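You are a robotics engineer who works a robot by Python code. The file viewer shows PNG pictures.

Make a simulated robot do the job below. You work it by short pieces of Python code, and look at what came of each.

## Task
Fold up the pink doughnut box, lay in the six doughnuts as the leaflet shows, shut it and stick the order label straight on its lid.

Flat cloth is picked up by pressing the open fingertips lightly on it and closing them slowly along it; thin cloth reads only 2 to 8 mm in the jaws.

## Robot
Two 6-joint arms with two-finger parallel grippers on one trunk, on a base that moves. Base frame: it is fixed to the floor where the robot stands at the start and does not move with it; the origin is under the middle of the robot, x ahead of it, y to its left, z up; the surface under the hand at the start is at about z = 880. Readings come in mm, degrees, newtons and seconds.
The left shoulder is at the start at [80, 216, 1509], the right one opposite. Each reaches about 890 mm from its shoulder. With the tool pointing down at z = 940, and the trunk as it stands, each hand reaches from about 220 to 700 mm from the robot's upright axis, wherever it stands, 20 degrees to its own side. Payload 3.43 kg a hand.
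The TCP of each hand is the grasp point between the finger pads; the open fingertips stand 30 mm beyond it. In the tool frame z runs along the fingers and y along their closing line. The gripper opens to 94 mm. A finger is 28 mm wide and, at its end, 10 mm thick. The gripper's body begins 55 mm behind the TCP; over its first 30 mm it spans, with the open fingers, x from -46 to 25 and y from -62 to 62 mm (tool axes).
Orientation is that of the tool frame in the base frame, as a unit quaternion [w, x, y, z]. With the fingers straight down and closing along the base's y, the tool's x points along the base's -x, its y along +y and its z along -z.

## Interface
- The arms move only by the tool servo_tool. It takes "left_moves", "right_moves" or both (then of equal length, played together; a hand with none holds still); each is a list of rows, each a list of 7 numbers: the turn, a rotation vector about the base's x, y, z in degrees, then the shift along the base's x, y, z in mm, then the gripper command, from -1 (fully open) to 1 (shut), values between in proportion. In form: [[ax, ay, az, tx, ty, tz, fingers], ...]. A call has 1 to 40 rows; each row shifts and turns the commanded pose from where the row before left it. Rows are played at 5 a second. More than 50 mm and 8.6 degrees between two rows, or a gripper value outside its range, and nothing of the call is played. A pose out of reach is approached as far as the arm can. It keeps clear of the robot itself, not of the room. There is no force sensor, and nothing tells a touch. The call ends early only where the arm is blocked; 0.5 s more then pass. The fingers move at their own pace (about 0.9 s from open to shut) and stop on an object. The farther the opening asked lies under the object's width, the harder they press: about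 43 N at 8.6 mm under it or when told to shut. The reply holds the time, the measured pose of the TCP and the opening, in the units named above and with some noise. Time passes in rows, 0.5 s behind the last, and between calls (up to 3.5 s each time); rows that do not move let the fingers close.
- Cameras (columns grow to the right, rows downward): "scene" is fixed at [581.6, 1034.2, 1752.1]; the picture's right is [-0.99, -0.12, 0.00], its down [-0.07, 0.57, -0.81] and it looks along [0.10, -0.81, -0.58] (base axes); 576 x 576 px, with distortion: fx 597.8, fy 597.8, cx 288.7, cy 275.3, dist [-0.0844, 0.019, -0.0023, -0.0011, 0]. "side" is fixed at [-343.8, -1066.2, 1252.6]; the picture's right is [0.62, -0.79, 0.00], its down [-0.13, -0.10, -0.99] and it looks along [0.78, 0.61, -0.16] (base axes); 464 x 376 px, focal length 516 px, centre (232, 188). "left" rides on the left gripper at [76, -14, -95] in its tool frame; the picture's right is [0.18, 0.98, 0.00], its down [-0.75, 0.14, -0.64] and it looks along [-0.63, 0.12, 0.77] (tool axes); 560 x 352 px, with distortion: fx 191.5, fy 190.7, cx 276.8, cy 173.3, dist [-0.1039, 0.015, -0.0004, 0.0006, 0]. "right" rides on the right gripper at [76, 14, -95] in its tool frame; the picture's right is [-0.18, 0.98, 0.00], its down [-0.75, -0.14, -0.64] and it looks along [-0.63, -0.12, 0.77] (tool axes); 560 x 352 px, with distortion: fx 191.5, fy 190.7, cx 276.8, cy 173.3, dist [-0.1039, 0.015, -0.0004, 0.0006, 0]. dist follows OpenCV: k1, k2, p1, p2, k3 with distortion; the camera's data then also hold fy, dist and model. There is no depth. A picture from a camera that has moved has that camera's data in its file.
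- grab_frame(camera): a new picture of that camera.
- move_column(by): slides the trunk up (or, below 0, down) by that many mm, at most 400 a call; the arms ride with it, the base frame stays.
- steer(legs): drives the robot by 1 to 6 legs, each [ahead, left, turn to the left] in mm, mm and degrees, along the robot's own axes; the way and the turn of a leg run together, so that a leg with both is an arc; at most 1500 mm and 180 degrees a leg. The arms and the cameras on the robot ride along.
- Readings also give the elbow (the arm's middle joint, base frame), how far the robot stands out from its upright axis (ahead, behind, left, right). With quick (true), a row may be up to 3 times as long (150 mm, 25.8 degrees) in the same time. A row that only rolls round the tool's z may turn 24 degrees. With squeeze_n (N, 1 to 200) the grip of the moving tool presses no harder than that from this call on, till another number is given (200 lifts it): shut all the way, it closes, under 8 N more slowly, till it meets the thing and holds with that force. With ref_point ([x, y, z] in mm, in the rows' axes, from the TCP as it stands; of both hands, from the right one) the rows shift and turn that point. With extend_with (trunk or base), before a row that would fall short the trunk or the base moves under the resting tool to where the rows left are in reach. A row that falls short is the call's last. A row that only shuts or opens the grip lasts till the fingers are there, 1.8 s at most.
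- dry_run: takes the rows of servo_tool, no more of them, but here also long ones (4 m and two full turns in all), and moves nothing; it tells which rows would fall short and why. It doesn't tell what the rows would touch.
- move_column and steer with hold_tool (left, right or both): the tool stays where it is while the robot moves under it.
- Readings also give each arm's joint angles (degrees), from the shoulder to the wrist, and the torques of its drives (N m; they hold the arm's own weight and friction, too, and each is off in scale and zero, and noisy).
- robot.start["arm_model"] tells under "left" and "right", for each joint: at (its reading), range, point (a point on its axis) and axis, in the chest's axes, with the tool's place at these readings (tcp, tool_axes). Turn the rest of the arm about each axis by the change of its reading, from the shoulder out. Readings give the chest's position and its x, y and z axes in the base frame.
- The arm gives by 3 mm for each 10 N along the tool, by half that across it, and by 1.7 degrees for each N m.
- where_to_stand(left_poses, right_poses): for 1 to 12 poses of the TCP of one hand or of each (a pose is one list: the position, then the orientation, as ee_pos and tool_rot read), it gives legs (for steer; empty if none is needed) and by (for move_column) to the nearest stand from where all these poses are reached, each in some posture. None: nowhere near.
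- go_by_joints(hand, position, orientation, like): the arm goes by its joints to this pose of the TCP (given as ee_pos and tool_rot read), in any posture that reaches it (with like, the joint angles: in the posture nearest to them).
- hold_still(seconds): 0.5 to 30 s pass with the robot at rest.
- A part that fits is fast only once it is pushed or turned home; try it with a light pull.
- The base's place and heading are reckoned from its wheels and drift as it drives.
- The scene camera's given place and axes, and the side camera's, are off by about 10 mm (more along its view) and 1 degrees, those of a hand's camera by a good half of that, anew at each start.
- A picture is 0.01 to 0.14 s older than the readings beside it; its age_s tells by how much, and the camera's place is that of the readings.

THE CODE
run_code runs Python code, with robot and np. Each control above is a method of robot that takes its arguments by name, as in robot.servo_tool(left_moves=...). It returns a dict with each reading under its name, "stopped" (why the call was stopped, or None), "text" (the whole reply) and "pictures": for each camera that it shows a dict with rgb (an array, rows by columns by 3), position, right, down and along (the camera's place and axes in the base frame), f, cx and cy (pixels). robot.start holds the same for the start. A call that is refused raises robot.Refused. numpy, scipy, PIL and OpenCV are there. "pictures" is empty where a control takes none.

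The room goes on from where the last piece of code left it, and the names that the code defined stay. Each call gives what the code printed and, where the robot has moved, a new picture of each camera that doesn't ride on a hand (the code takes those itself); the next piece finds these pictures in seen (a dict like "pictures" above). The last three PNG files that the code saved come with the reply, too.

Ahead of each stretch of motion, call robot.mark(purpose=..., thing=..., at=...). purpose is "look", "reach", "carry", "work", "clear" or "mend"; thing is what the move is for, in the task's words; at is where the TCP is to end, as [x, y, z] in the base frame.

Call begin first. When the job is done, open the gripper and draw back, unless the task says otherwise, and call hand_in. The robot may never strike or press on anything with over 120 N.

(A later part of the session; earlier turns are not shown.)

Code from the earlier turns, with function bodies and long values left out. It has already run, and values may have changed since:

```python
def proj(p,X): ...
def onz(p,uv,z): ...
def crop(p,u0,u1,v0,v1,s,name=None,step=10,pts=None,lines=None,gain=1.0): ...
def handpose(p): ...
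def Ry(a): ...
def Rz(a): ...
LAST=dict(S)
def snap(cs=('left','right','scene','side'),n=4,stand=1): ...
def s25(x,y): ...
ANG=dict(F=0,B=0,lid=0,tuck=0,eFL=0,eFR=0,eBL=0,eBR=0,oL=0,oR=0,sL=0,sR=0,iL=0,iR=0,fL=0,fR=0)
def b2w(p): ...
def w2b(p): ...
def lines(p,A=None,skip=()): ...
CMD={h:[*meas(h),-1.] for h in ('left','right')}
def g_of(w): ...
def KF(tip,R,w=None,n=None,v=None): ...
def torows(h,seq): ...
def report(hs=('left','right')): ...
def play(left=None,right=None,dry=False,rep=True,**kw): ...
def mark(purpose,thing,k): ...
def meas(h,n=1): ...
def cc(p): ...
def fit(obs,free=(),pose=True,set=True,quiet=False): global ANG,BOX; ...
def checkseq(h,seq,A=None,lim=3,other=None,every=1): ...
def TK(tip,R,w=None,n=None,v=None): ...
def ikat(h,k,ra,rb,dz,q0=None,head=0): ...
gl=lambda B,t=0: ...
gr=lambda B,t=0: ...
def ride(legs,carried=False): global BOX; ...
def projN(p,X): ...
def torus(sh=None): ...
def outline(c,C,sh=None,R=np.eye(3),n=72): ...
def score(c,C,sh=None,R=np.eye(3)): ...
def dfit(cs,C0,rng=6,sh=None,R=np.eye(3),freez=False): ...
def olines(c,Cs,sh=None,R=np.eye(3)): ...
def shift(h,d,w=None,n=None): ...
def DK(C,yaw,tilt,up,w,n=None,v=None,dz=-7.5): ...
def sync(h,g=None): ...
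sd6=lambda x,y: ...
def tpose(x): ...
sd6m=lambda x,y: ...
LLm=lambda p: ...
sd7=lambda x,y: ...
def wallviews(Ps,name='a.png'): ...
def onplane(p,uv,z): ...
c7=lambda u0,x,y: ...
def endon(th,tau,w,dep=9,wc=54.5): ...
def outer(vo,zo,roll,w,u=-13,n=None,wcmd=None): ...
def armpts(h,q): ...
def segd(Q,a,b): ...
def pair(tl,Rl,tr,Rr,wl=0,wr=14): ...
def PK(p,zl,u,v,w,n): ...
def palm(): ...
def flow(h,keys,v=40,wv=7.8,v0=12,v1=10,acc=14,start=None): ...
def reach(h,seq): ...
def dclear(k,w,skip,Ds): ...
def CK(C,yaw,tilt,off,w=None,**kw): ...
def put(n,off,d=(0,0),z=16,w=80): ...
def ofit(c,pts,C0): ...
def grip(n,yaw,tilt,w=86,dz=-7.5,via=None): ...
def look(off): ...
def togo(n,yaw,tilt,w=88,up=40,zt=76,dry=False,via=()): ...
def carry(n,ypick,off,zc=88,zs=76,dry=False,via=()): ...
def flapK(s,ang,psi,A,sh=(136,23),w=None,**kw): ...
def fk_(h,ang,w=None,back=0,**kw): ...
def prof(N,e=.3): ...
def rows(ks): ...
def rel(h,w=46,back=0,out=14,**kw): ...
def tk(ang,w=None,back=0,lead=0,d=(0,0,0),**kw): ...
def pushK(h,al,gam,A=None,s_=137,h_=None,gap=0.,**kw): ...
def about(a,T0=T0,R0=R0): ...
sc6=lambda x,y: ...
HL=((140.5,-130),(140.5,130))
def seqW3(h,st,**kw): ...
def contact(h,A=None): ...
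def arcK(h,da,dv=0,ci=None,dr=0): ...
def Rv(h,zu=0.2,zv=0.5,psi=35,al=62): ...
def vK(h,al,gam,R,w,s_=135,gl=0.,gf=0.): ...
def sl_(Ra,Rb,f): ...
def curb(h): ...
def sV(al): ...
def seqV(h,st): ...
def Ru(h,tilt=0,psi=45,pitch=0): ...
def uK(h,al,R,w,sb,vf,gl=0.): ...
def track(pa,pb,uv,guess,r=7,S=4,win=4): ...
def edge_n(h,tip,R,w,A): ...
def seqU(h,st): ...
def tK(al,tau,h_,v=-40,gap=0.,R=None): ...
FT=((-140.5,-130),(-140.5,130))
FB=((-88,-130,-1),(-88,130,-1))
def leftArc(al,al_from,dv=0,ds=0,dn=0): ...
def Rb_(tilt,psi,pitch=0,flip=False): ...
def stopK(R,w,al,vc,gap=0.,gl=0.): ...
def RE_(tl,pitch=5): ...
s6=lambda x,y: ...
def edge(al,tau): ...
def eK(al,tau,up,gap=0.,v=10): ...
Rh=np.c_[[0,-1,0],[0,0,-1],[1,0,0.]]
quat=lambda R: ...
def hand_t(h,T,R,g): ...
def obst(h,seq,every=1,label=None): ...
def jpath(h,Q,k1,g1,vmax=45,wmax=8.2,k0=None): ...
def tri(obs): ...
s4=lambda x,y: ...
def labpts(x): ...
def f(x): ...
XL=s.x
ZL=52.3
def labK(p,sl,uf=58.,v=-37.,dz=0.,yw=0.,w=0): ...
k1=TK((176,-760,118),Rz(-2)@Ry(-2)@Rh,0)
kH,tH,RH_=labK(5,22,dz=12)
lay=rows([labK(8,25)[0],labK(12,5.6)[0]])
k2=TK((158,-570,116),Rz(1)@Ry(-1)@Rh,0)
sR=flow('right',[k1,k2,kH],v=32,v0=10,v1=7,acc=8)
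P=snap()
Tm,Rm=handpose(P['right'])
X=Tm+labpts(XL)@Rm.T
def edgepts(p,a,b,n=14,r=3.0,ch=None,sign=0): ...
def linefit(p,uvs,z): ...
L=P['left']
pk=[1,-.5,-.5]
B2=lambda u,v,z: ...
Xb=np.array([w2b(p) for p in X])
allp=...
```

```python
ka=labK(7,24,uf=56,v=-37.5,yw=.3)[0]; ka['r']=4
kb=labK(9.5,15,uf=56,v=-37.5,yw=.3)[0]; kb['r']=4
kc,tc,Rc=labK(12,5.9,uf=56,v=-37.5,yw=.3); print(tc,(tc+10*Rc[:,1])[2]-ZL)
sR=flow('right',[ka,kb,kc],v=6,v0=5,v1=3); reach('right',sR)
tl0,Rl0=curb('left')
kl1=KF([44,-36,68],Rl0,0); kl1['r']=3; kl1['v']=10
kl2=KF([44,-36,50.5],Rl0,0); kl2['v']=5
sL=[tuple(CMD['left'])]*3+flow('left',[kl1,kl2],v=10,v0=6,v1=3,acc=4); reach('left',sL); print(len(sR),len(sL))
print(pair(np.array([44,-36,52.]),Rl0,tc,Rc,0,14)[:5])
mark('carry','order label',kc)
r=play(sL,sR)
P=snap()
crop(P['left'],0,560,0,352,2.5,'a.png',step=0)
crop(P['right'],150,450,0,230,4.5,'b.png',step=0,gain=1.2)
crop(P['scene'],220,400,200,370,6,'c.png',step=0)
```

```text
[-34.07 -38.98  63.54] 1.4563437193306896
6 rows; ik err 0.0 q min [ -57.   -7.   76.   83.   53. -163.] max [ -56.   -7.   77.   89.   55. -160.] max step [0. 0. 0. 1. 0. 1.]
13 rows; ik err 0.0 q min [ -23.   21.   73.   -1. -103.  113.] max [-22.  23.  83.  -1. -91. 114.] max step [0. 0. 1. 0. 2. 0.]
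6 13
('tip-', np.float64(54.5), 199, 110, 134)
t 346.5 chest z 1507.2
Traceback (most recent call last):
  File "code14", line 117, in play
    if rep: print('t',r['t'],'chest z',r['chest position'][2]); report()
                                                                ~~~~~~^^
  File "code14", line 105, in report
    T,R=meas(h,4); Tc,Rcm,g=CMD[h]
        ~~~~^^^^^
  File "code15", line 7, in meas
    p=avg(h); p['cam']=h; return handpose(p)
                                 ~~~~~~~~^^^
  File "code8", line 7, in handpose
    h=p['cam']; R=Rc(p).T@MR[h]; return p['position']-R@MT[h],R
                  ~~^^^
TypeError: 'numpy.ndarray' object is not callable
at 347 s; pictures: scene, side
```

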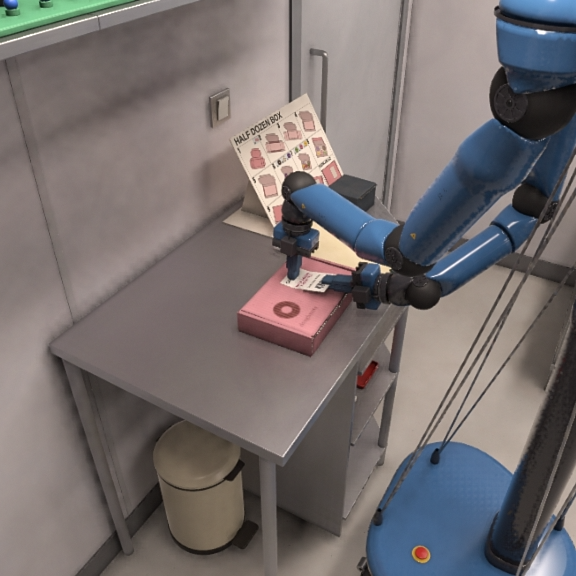

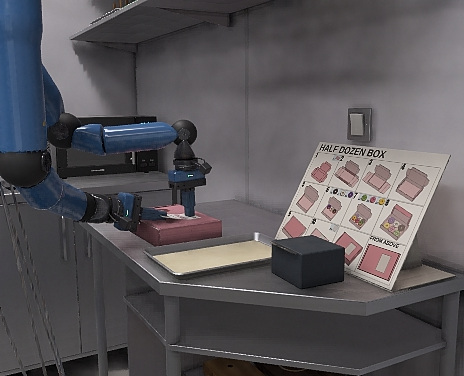

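```python
import linecache
Rlay=Rc
src_=[l for k in list(linecache.cache) if k.startswith('code') for l in linecache.getlines(k) if l.startswith('def Rc(') or l.startswith('Rc=')]
print(src_)
if src_ and 'return' in src_[0] or src_ and 'lambda' in src_[0]: exec(src_[0])
else:
    def Rc(p): return np.array([p['right'],p['down'],p['along']],float)
report()
P=snap()
crop(P['left'],0,560,0,352,2.5,'a.png',step=0)
crop(P['right'],150,450,0,230,4.5,'b.png',step=0,gain=1.2)
crop(P['scene'],220,400,200,370,6,'c.png',step=0)
```

```text
['def Rc(p):\n']
left tip(box) [ 42.79 -36.54  54.4 ] meas-cmd [-1.37 -0.42  3.89] rot [-0.23 -0.3  -0.11] w 0.0 q [-23.  21.  74.  -1. -92. 114.]
right tip(box) [-31.74 -38.68  64.11] meas-cmd [2.35 0.48 0.64] rot [ 0.09  0.15 -0.36] w 0.2 q [ -56.   -7.   76.   90.   53. -163.]
at 347 s; pictures: a.png, b.png, c.png
```

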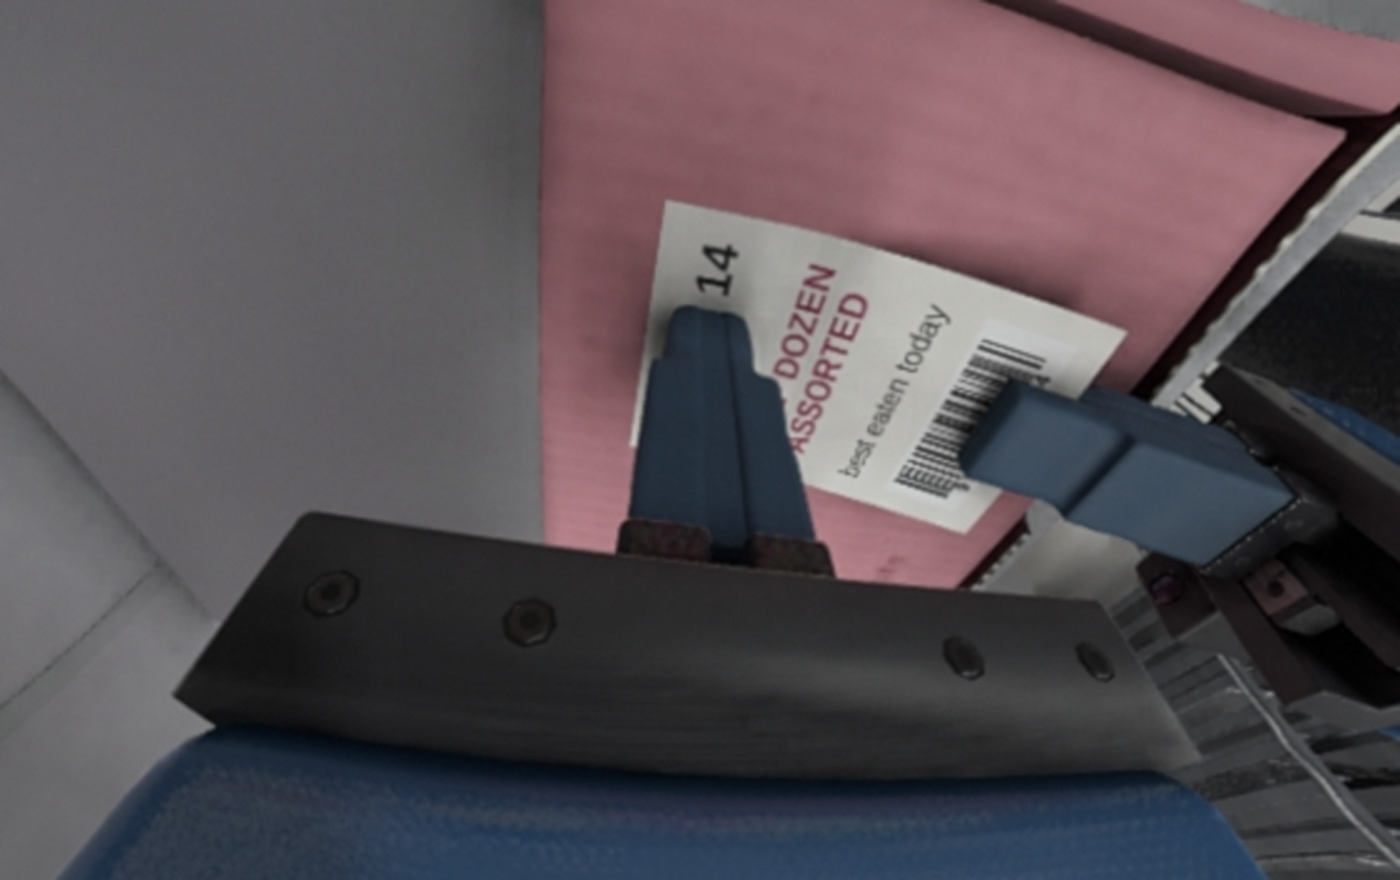

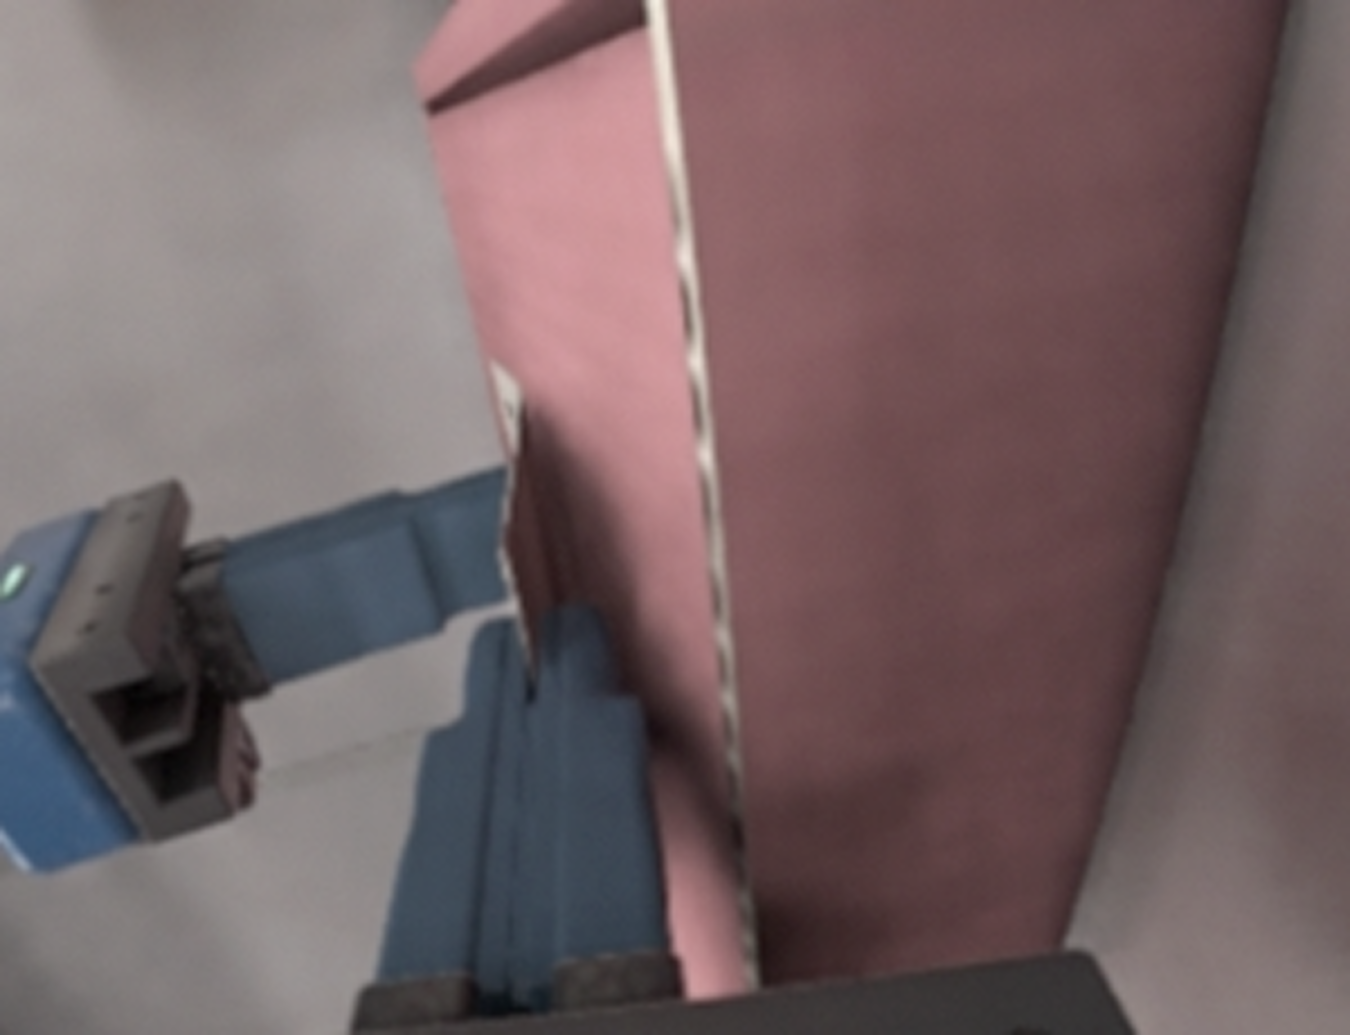

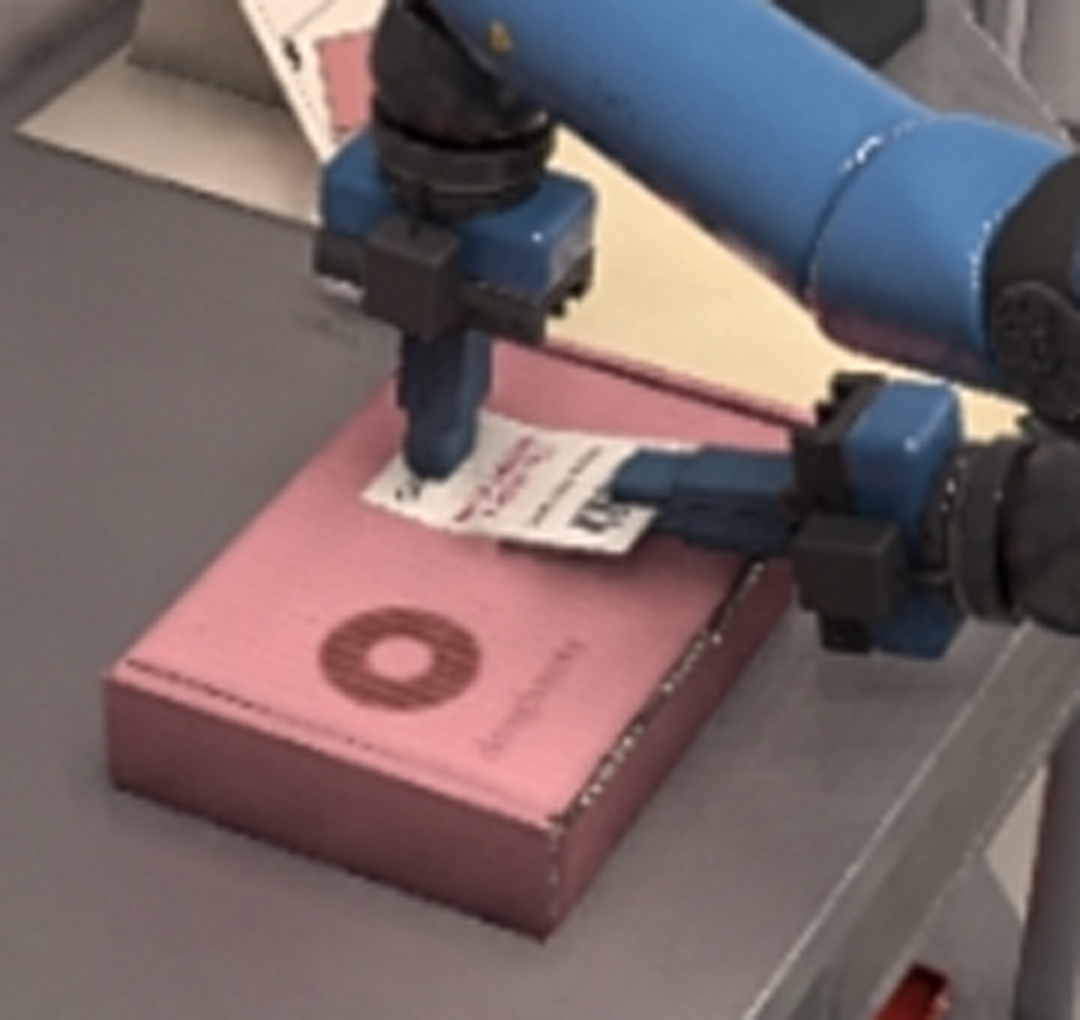

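```python
tr0,Rr0=curb('right'); kk=KF(tr0+[0,0,2.5],Rr0)
s0=[(kk['T'],kk['R'],1.),(kk['T'],kk['R'],g_of(9))]
ka=KF(tr0+[-30,-6,11],Rr0,9); ka['r']=8; ka['v']=8
kb=KF([-80,-170,135],Ry(3)@Rh,94); kb['v']=22
s1=flow('right',[ka,kb],v=22,v0=5,v1=7,acc=5,start=s0[-1])
s1=[(T,R,g_of(9) if w2b(T+30*R[:,2])[2]<92 else g) for T,R,g in s1]
reach('right',s1); checkseq('right',s1,ANG,lim=4)
print(robot.dry_run(right_moves=torows('right',s0+s1))['text'])
print([(w2b(T+30*R[:,2]).round(),round((1-g)*47)) for T,R,g in s1])
```

```text
13 rows; ik err 0.0 q min [ -61.  -29.   78.   73.   44. -164.] max [ -43.   -8.   99.   92.   57. -154.] max step [3. 3. 3. 3. 2. 2.]
0 [('lid', 'tip+', 4.0)]
every row is in reach
[(array([-40., -40.,  68.]), 9), (array([-48., -42.,  70.]), 9), (array([-55., -43.,  72.]), 9), (array([-61., -45.,  74.]), 9), (array([-65., -52.,  78.]), 9), (array([-67., -65.,  84.]), 9), (array([-69., -80.,  92.]), 9), (array([-71., -99., 101.]), 46), (array([ -73., -118.,  110.]), 59), (array([ -76., -136.,  118.]), 71), (array([ -78., -151.,  126.]), 81), (array([ -79., -163.,  131.]), 89), (array([ -80., -170.,  135.]), 94)]
at 347 s; pictures: scene, side
```

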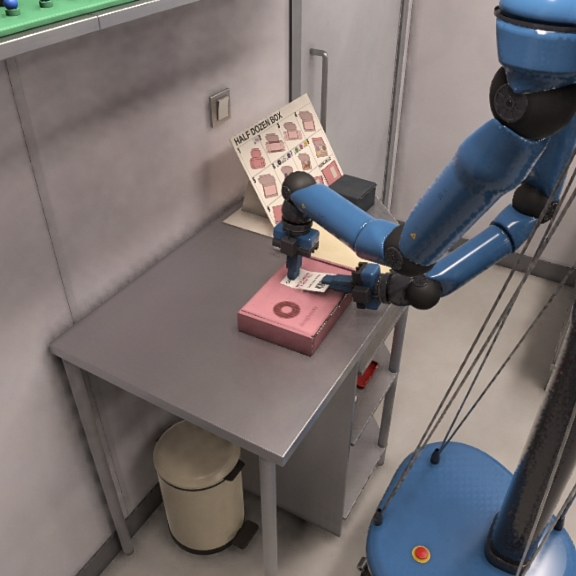

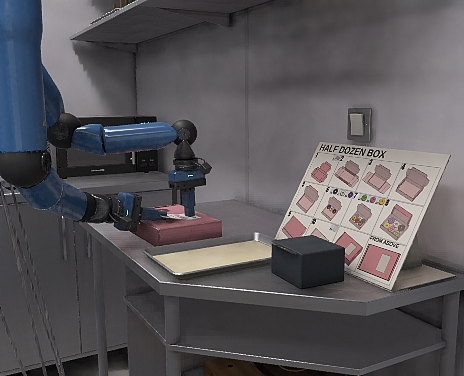

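```python
mark('clear','order label',s1[-1][0])
r=play(None,s0,rep=False); print(LAST['right_gripper_width'])
if LAST['right_gripper_width']>5: r=play(None,s1)
P=snap()
crop(P['left'],0,560,0,352,2.5,'a.png',step=0)
crop(P['right'],0,560,0,352,2.5,'b.png',step=0,gain=1.1)
crop(P['scene'],220,400,200,370,6,'c.png',step=0)
```

```text
8.4
t 351.2 chest z 1507.1
left tip(box) [ 42.85 -36.6   54.27] meas-cmd [-1.31 -0.51  3.77] rot [-0.17 -0.29 -0.11] w 0.0 q [-23.  21.  74.  -1. -92. 114.]
right tip(box) [ -78.94 -170.19  136.39] meas-cmd [ 1.07 -0.22  1.54] rot [-0.08  0.29  0.05] w 93.8 q [ -43.  -29.  100.   73.   43. -155.]
at 351 s; pictures: scene, side, a.png, b.png, c.png
```

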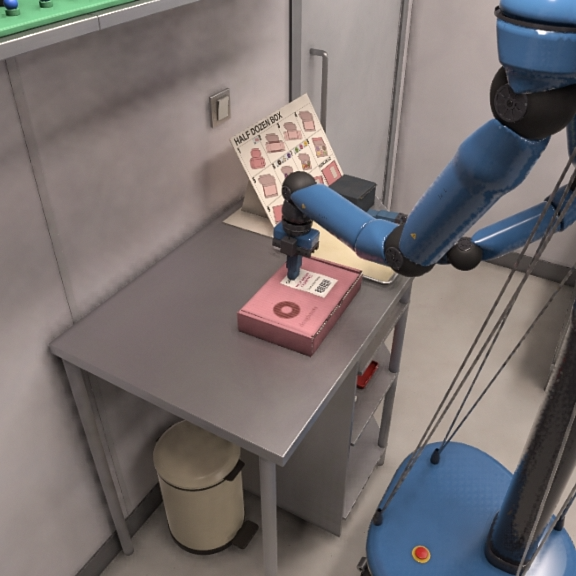

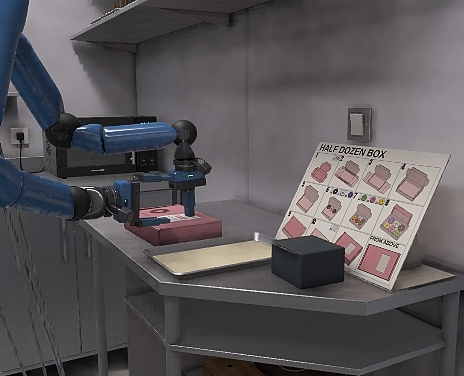

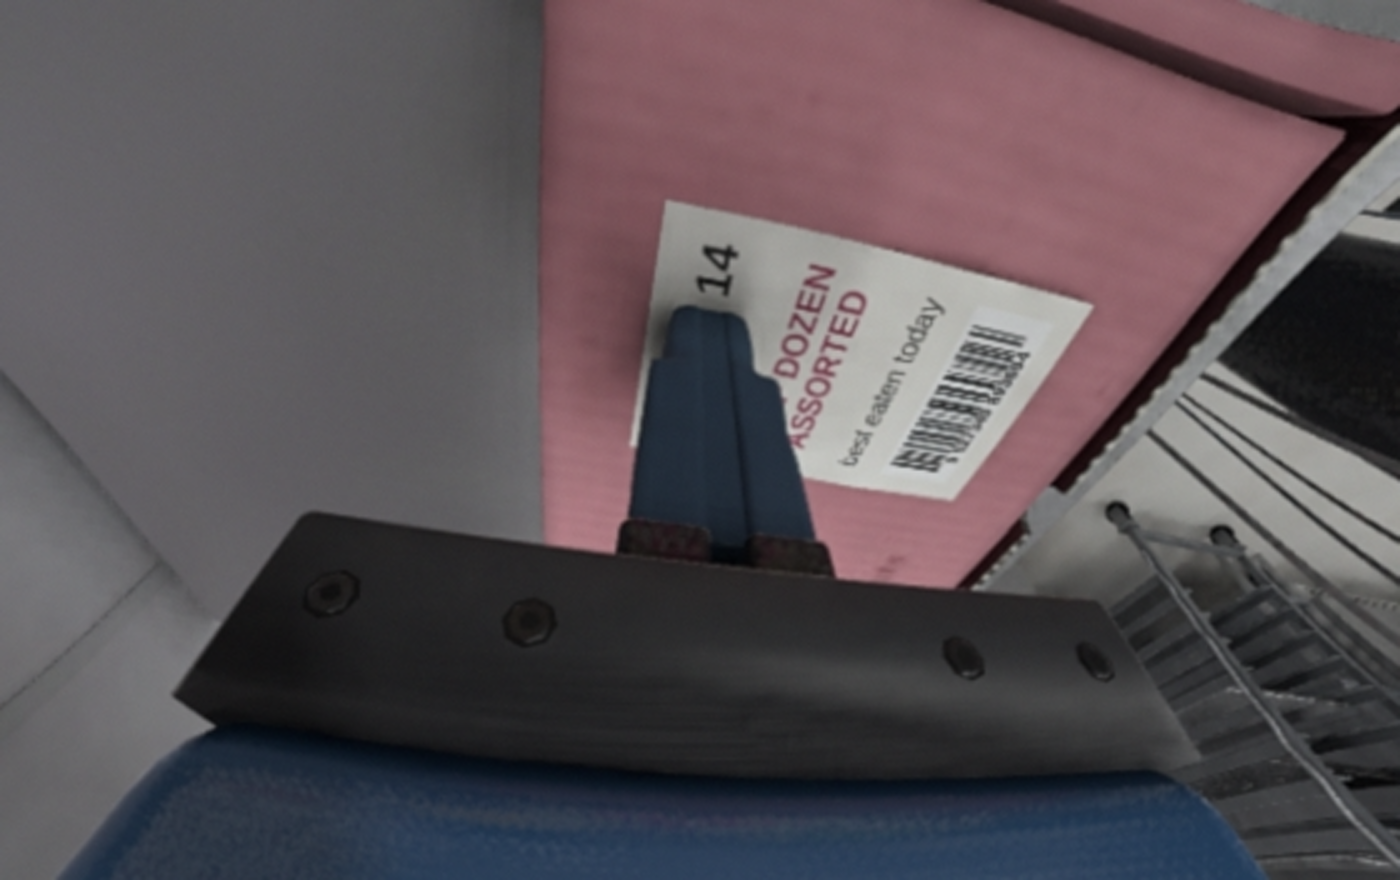

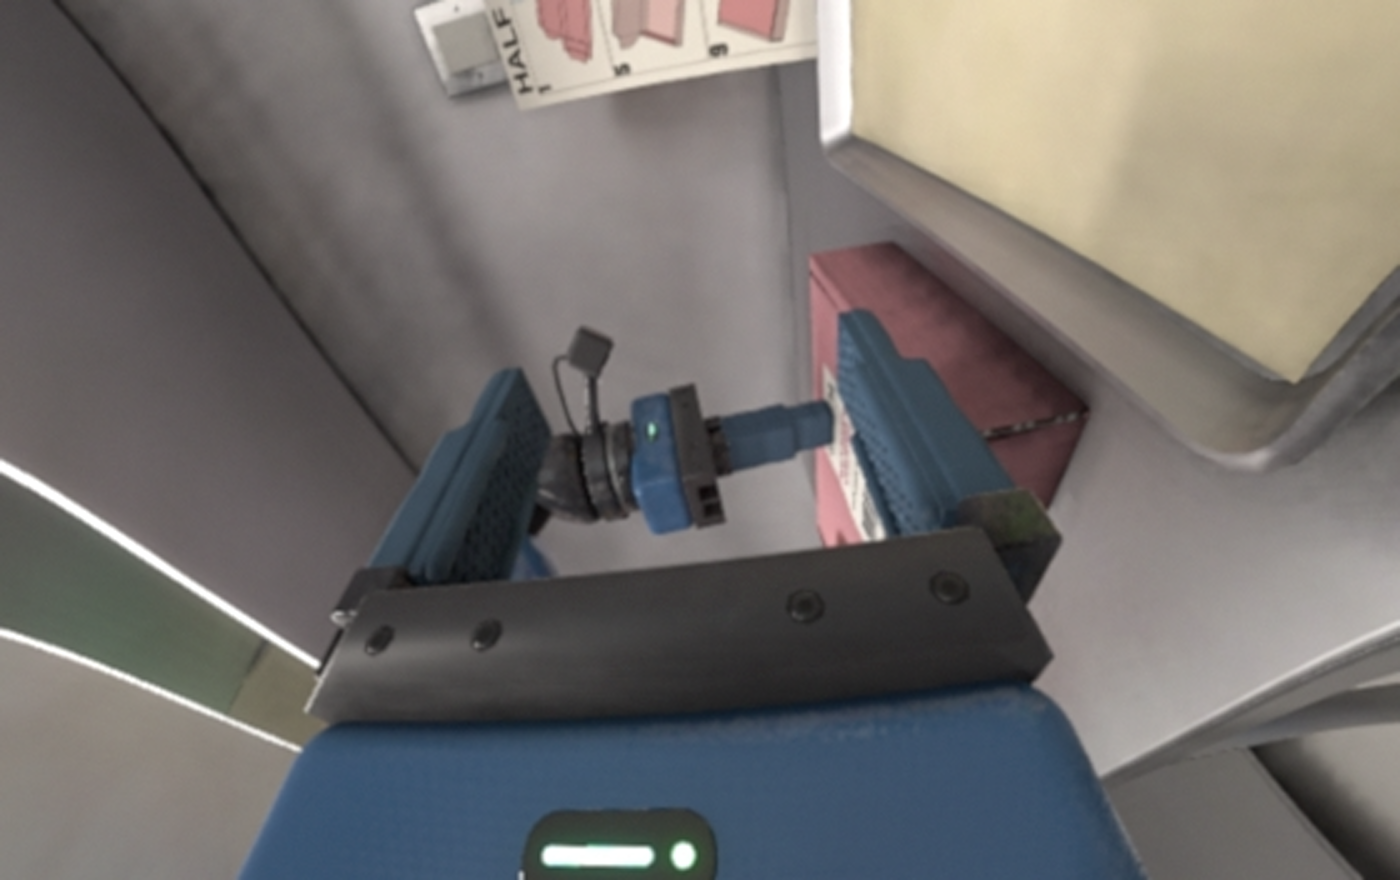

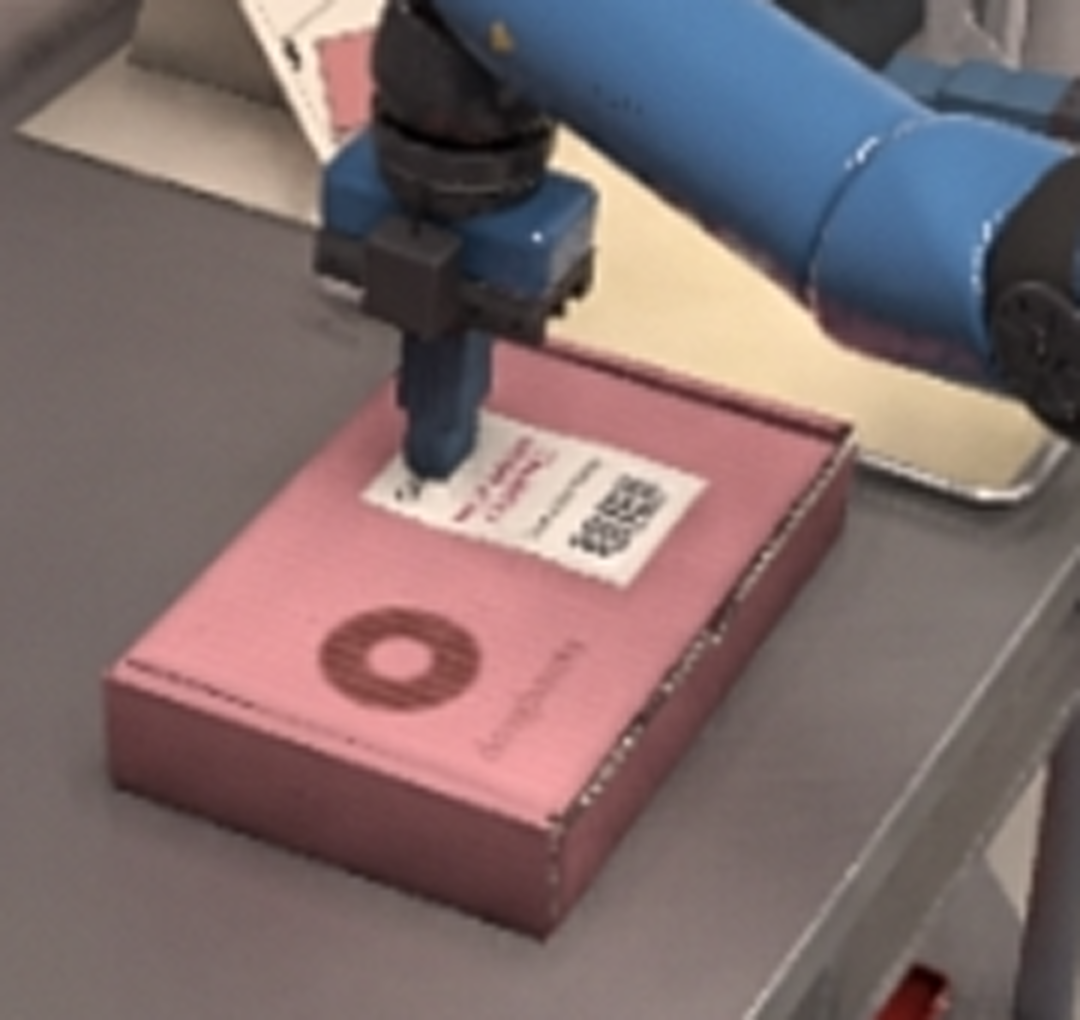

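```python
PB=P; tl0,Rl0=curb('left')
sL=flow('left',[KF([31,-36,50.4],Rl0,0)],v=5,v0=4,v1=5)
mark('work','order label',KF([-42,-36,48.5],Rl0,0))
r=play(sL,None)
P=snap(('scene','left'))
def labcorners(p,guess,z=53):
    return [w2b(onz(cc(p),s25(*g),881+z)).round(1) for g in guess]
for uv in ((323,294),(337,280),(280.5,282.5),(238.5,313),(311.5,337),(361,271)):
    u0,sc_=track(P['scene'],PB['scene'],uv,(0,0),r=5,win=6); print(uv,(u0-uv).round(2),round(sc_,2))
crop(P['left'],0,560,0,352,2.5,'a.png',step=0)
```

```text
t 352.2 chest z 1507.1
left tip(box) [ 32.67 -36.09  54.04] meas-cmd [ 1.35 -0.03  3.62] rot [-0.11 -0.6  -0.24] w 0.0 q [-24.  19.  77.  -1. -92. 114.]
right tip(box) [ -78.62 -170.12  136.22] meas-cmd [ 1.39 -0.11  1.37] rot [-0.09  0.28 -0.  ] w 93.8 q [ -43.  -29.  100.   73.   43. -155.]
(323, 294) [2.5 1.5] 0.94
(337, 280) [2.5 1.5] 0.98
(280.5, 282.5) [2.25 0.5 ] 0.98
(238.5, 313) [2.   0.25] 0.98
(311.5, 337) [2.   0.75] 0.98
(361, 271) [2.75 0.75] 0.98
at 352 s; pictures: scene, side, a.png
```

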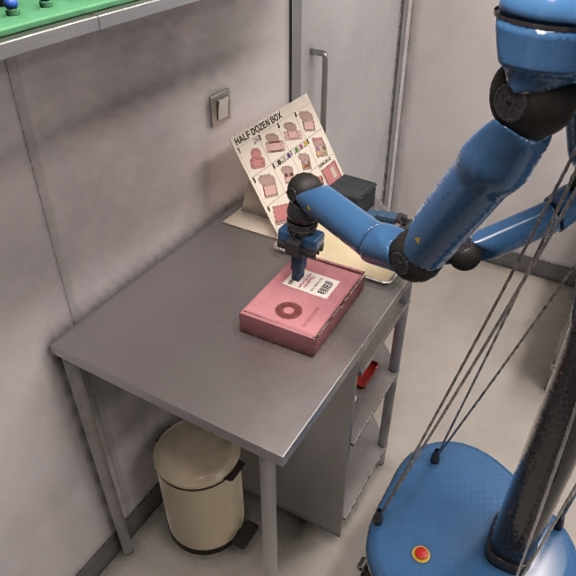

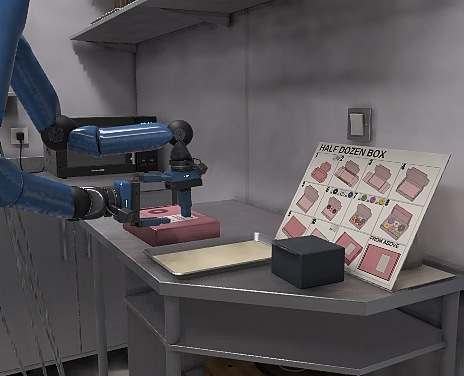

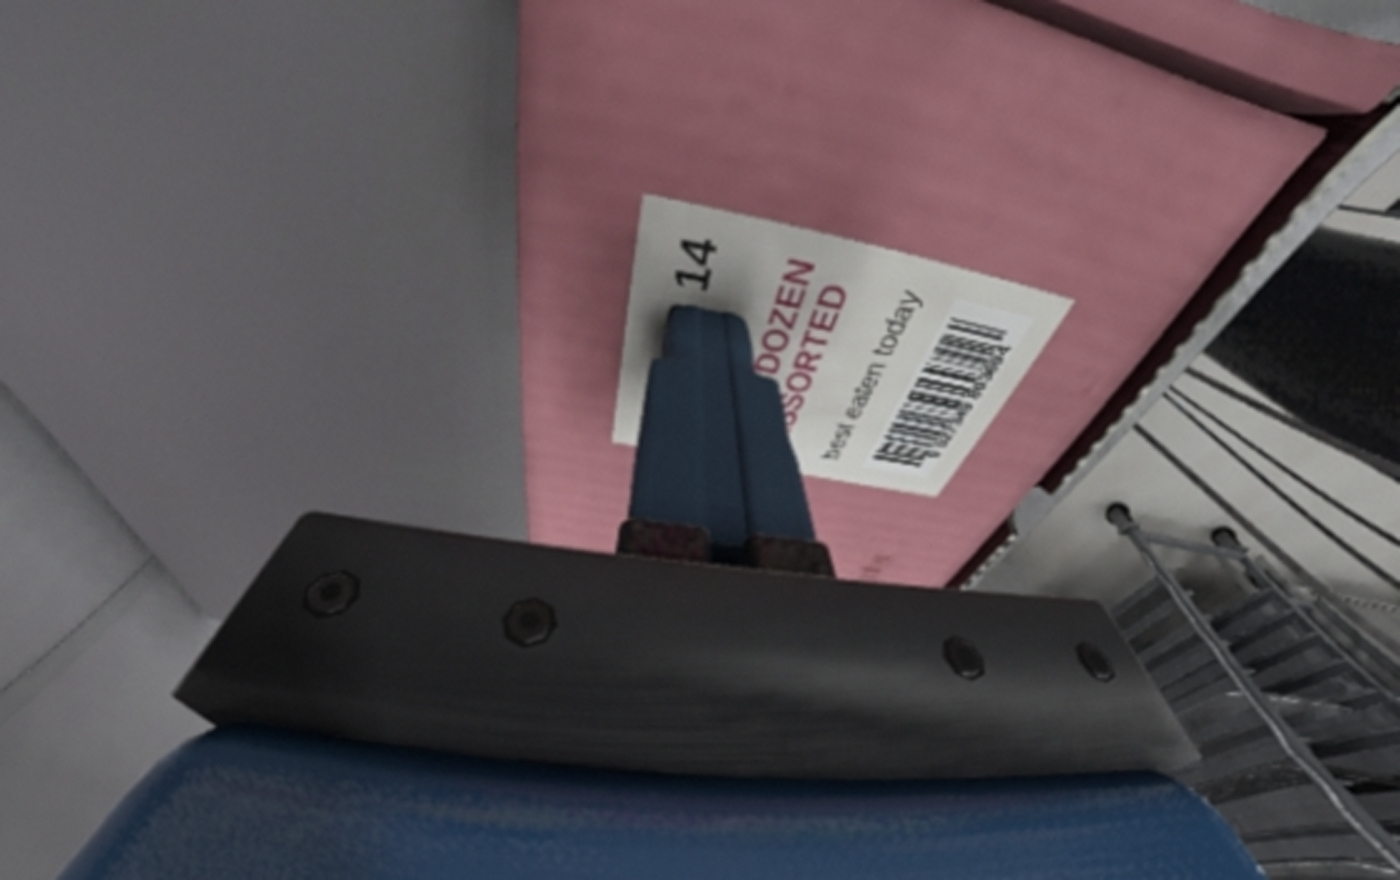

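```python
def dab(u0,u1,z1):
    return [KF([u0-1,-36,57],Rl0,0),KF([(u0+u1)/2,-36,61],Rl0,0),KF([u1+1,-36,58],Rl0,0),KF([u1,-36,52.5],Rl0,0),KF([u1,-36,z1],Rl0,0),KF([u1,-36,z1],Rl0,0)]
FORCE=[]
for u0,u1,z1 in ((31,8,49.6),(8,-19,48.6),(-19,-46,47.4)):
    sL=rows(dab(u0,u1,z1)); mark('work','order label',sL[-1][0])
    r=play(sL,None,rep=False); T,R=meas('left',4); print(u1,w2b(T+30*R[:,2]).round(1),'deflection',round((T-CMD['left'][0])[2],1),r.get('stopped'))
    if r.get('stopped'): break
P=snap(('scene','left','side'))
crop(P['left'],0,560,0,352,2.5,'a.png',step=0)
crop(P['scene'],220,400,200,370,6,'c.png',step=0)
```

```text
8 [  7.9 -36.2  53.2] deflection 3.6 None
-19 [-18.7 -34.3  52.4] deflection 3.8 None
-46 [-45.4 -36.6  52.4] deflection 5.0 None
at 356 s; pictures: scene, side, a.png, c.png
```

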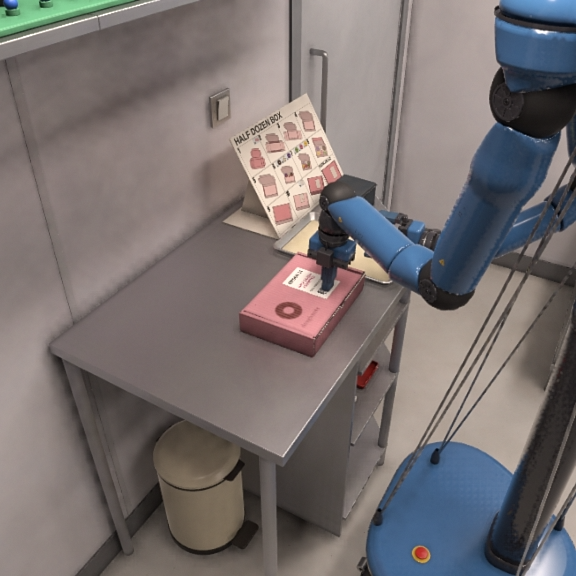

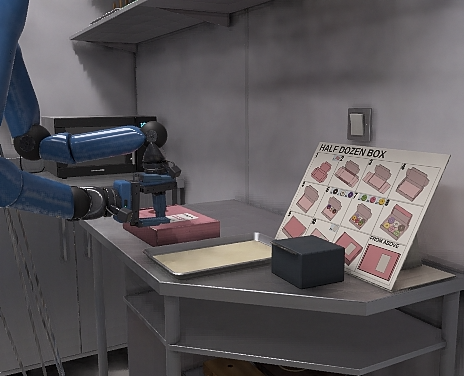

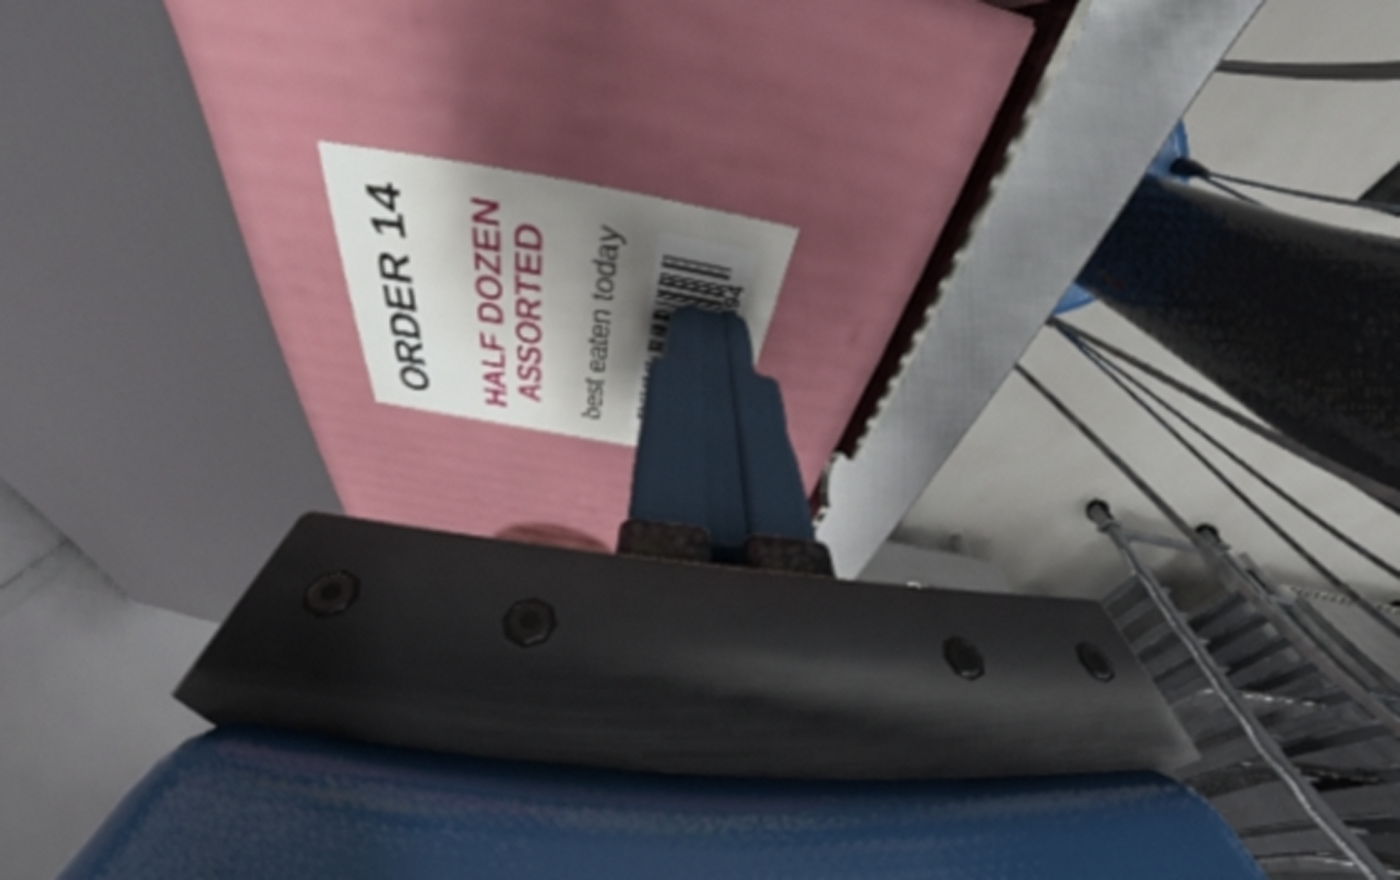

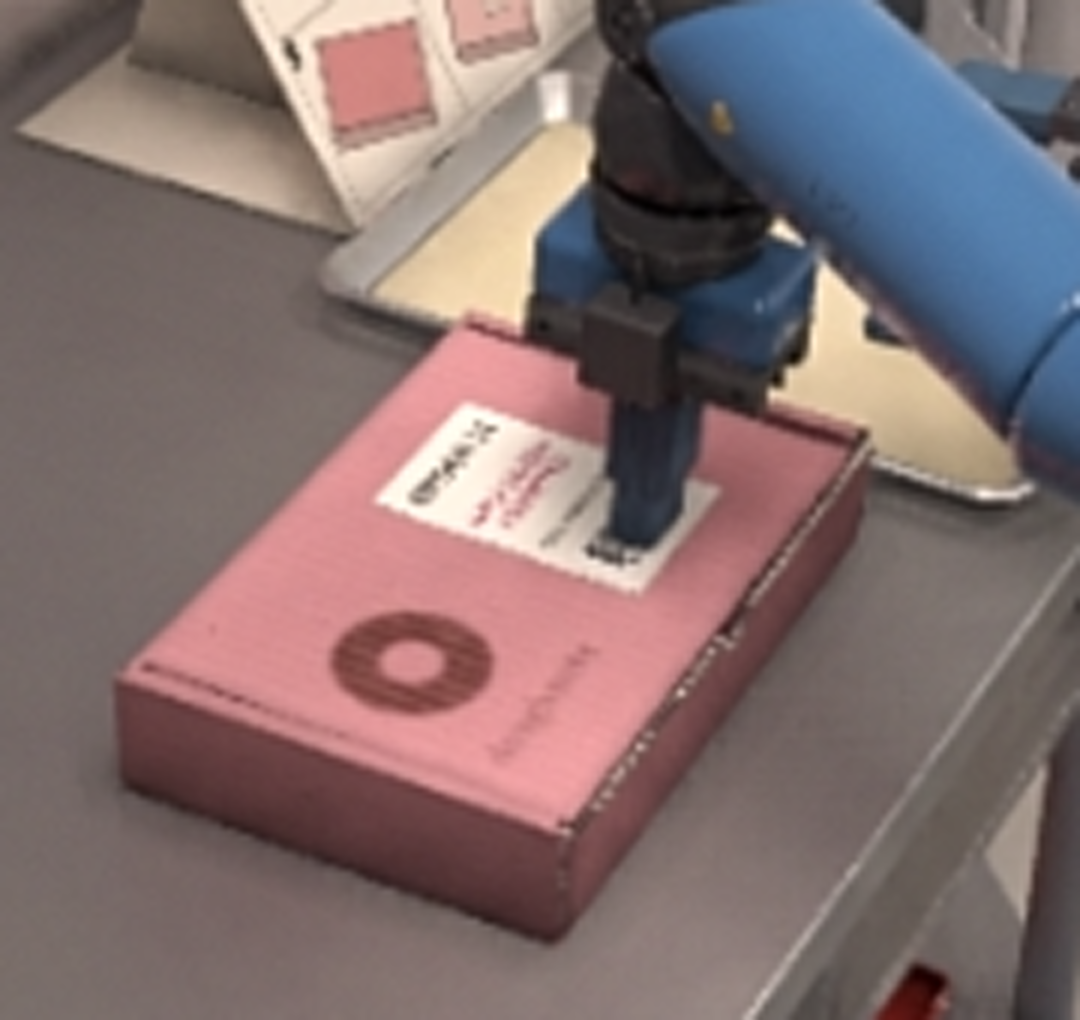

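```python
k1=KF([-46,-33,90],Rl0,0); k1['r']=25
k2=KF([-20,75,200],Ry(-17)@Rl0,94)
sL=flow('left',[k1,k2],v=22,v0=6,v1=7,acc=6); reach('left',sL)
mark('clear','order label',k2)
r=play(sL,None)
P=snap(n=6)
crop(P['left'],0,560,0,352,2.5,'a.png',step=0)
crop(P['side'],110,240,170,260,9,'b.png',step=0,gain=1.3)
crop(P['scene'],220,400,200,370,6,'c.png',step=0)
```

```text
11 rows; ik err 0.0 q min [ -28.    1.   92.   -6. -107.  103.] max [-15.   8. 125.  -1. -97. 119.] max step [2. 1. 4. 1. 3. 2.]
t 358.8 chest z 1505.6
left tip(box) [-20.37  75.37 201.17] meas-cmd [-0.37  0.47  1.17] rot [-0.04 -0.01 -0.44] w 93.9 q [ -14.    1.  125.   -6. -107.  103.]
right tip(box) [ -77.35 -169.57  135.56] meas-cmd [2.66 0.42 0.69] rot [-0.1   0.25  0.02] w 93.8 q [ -43.  -29.  100.   73.   43. -155.]
at 359 s; pictures: scene, side, a.png, b.png, c.png
```

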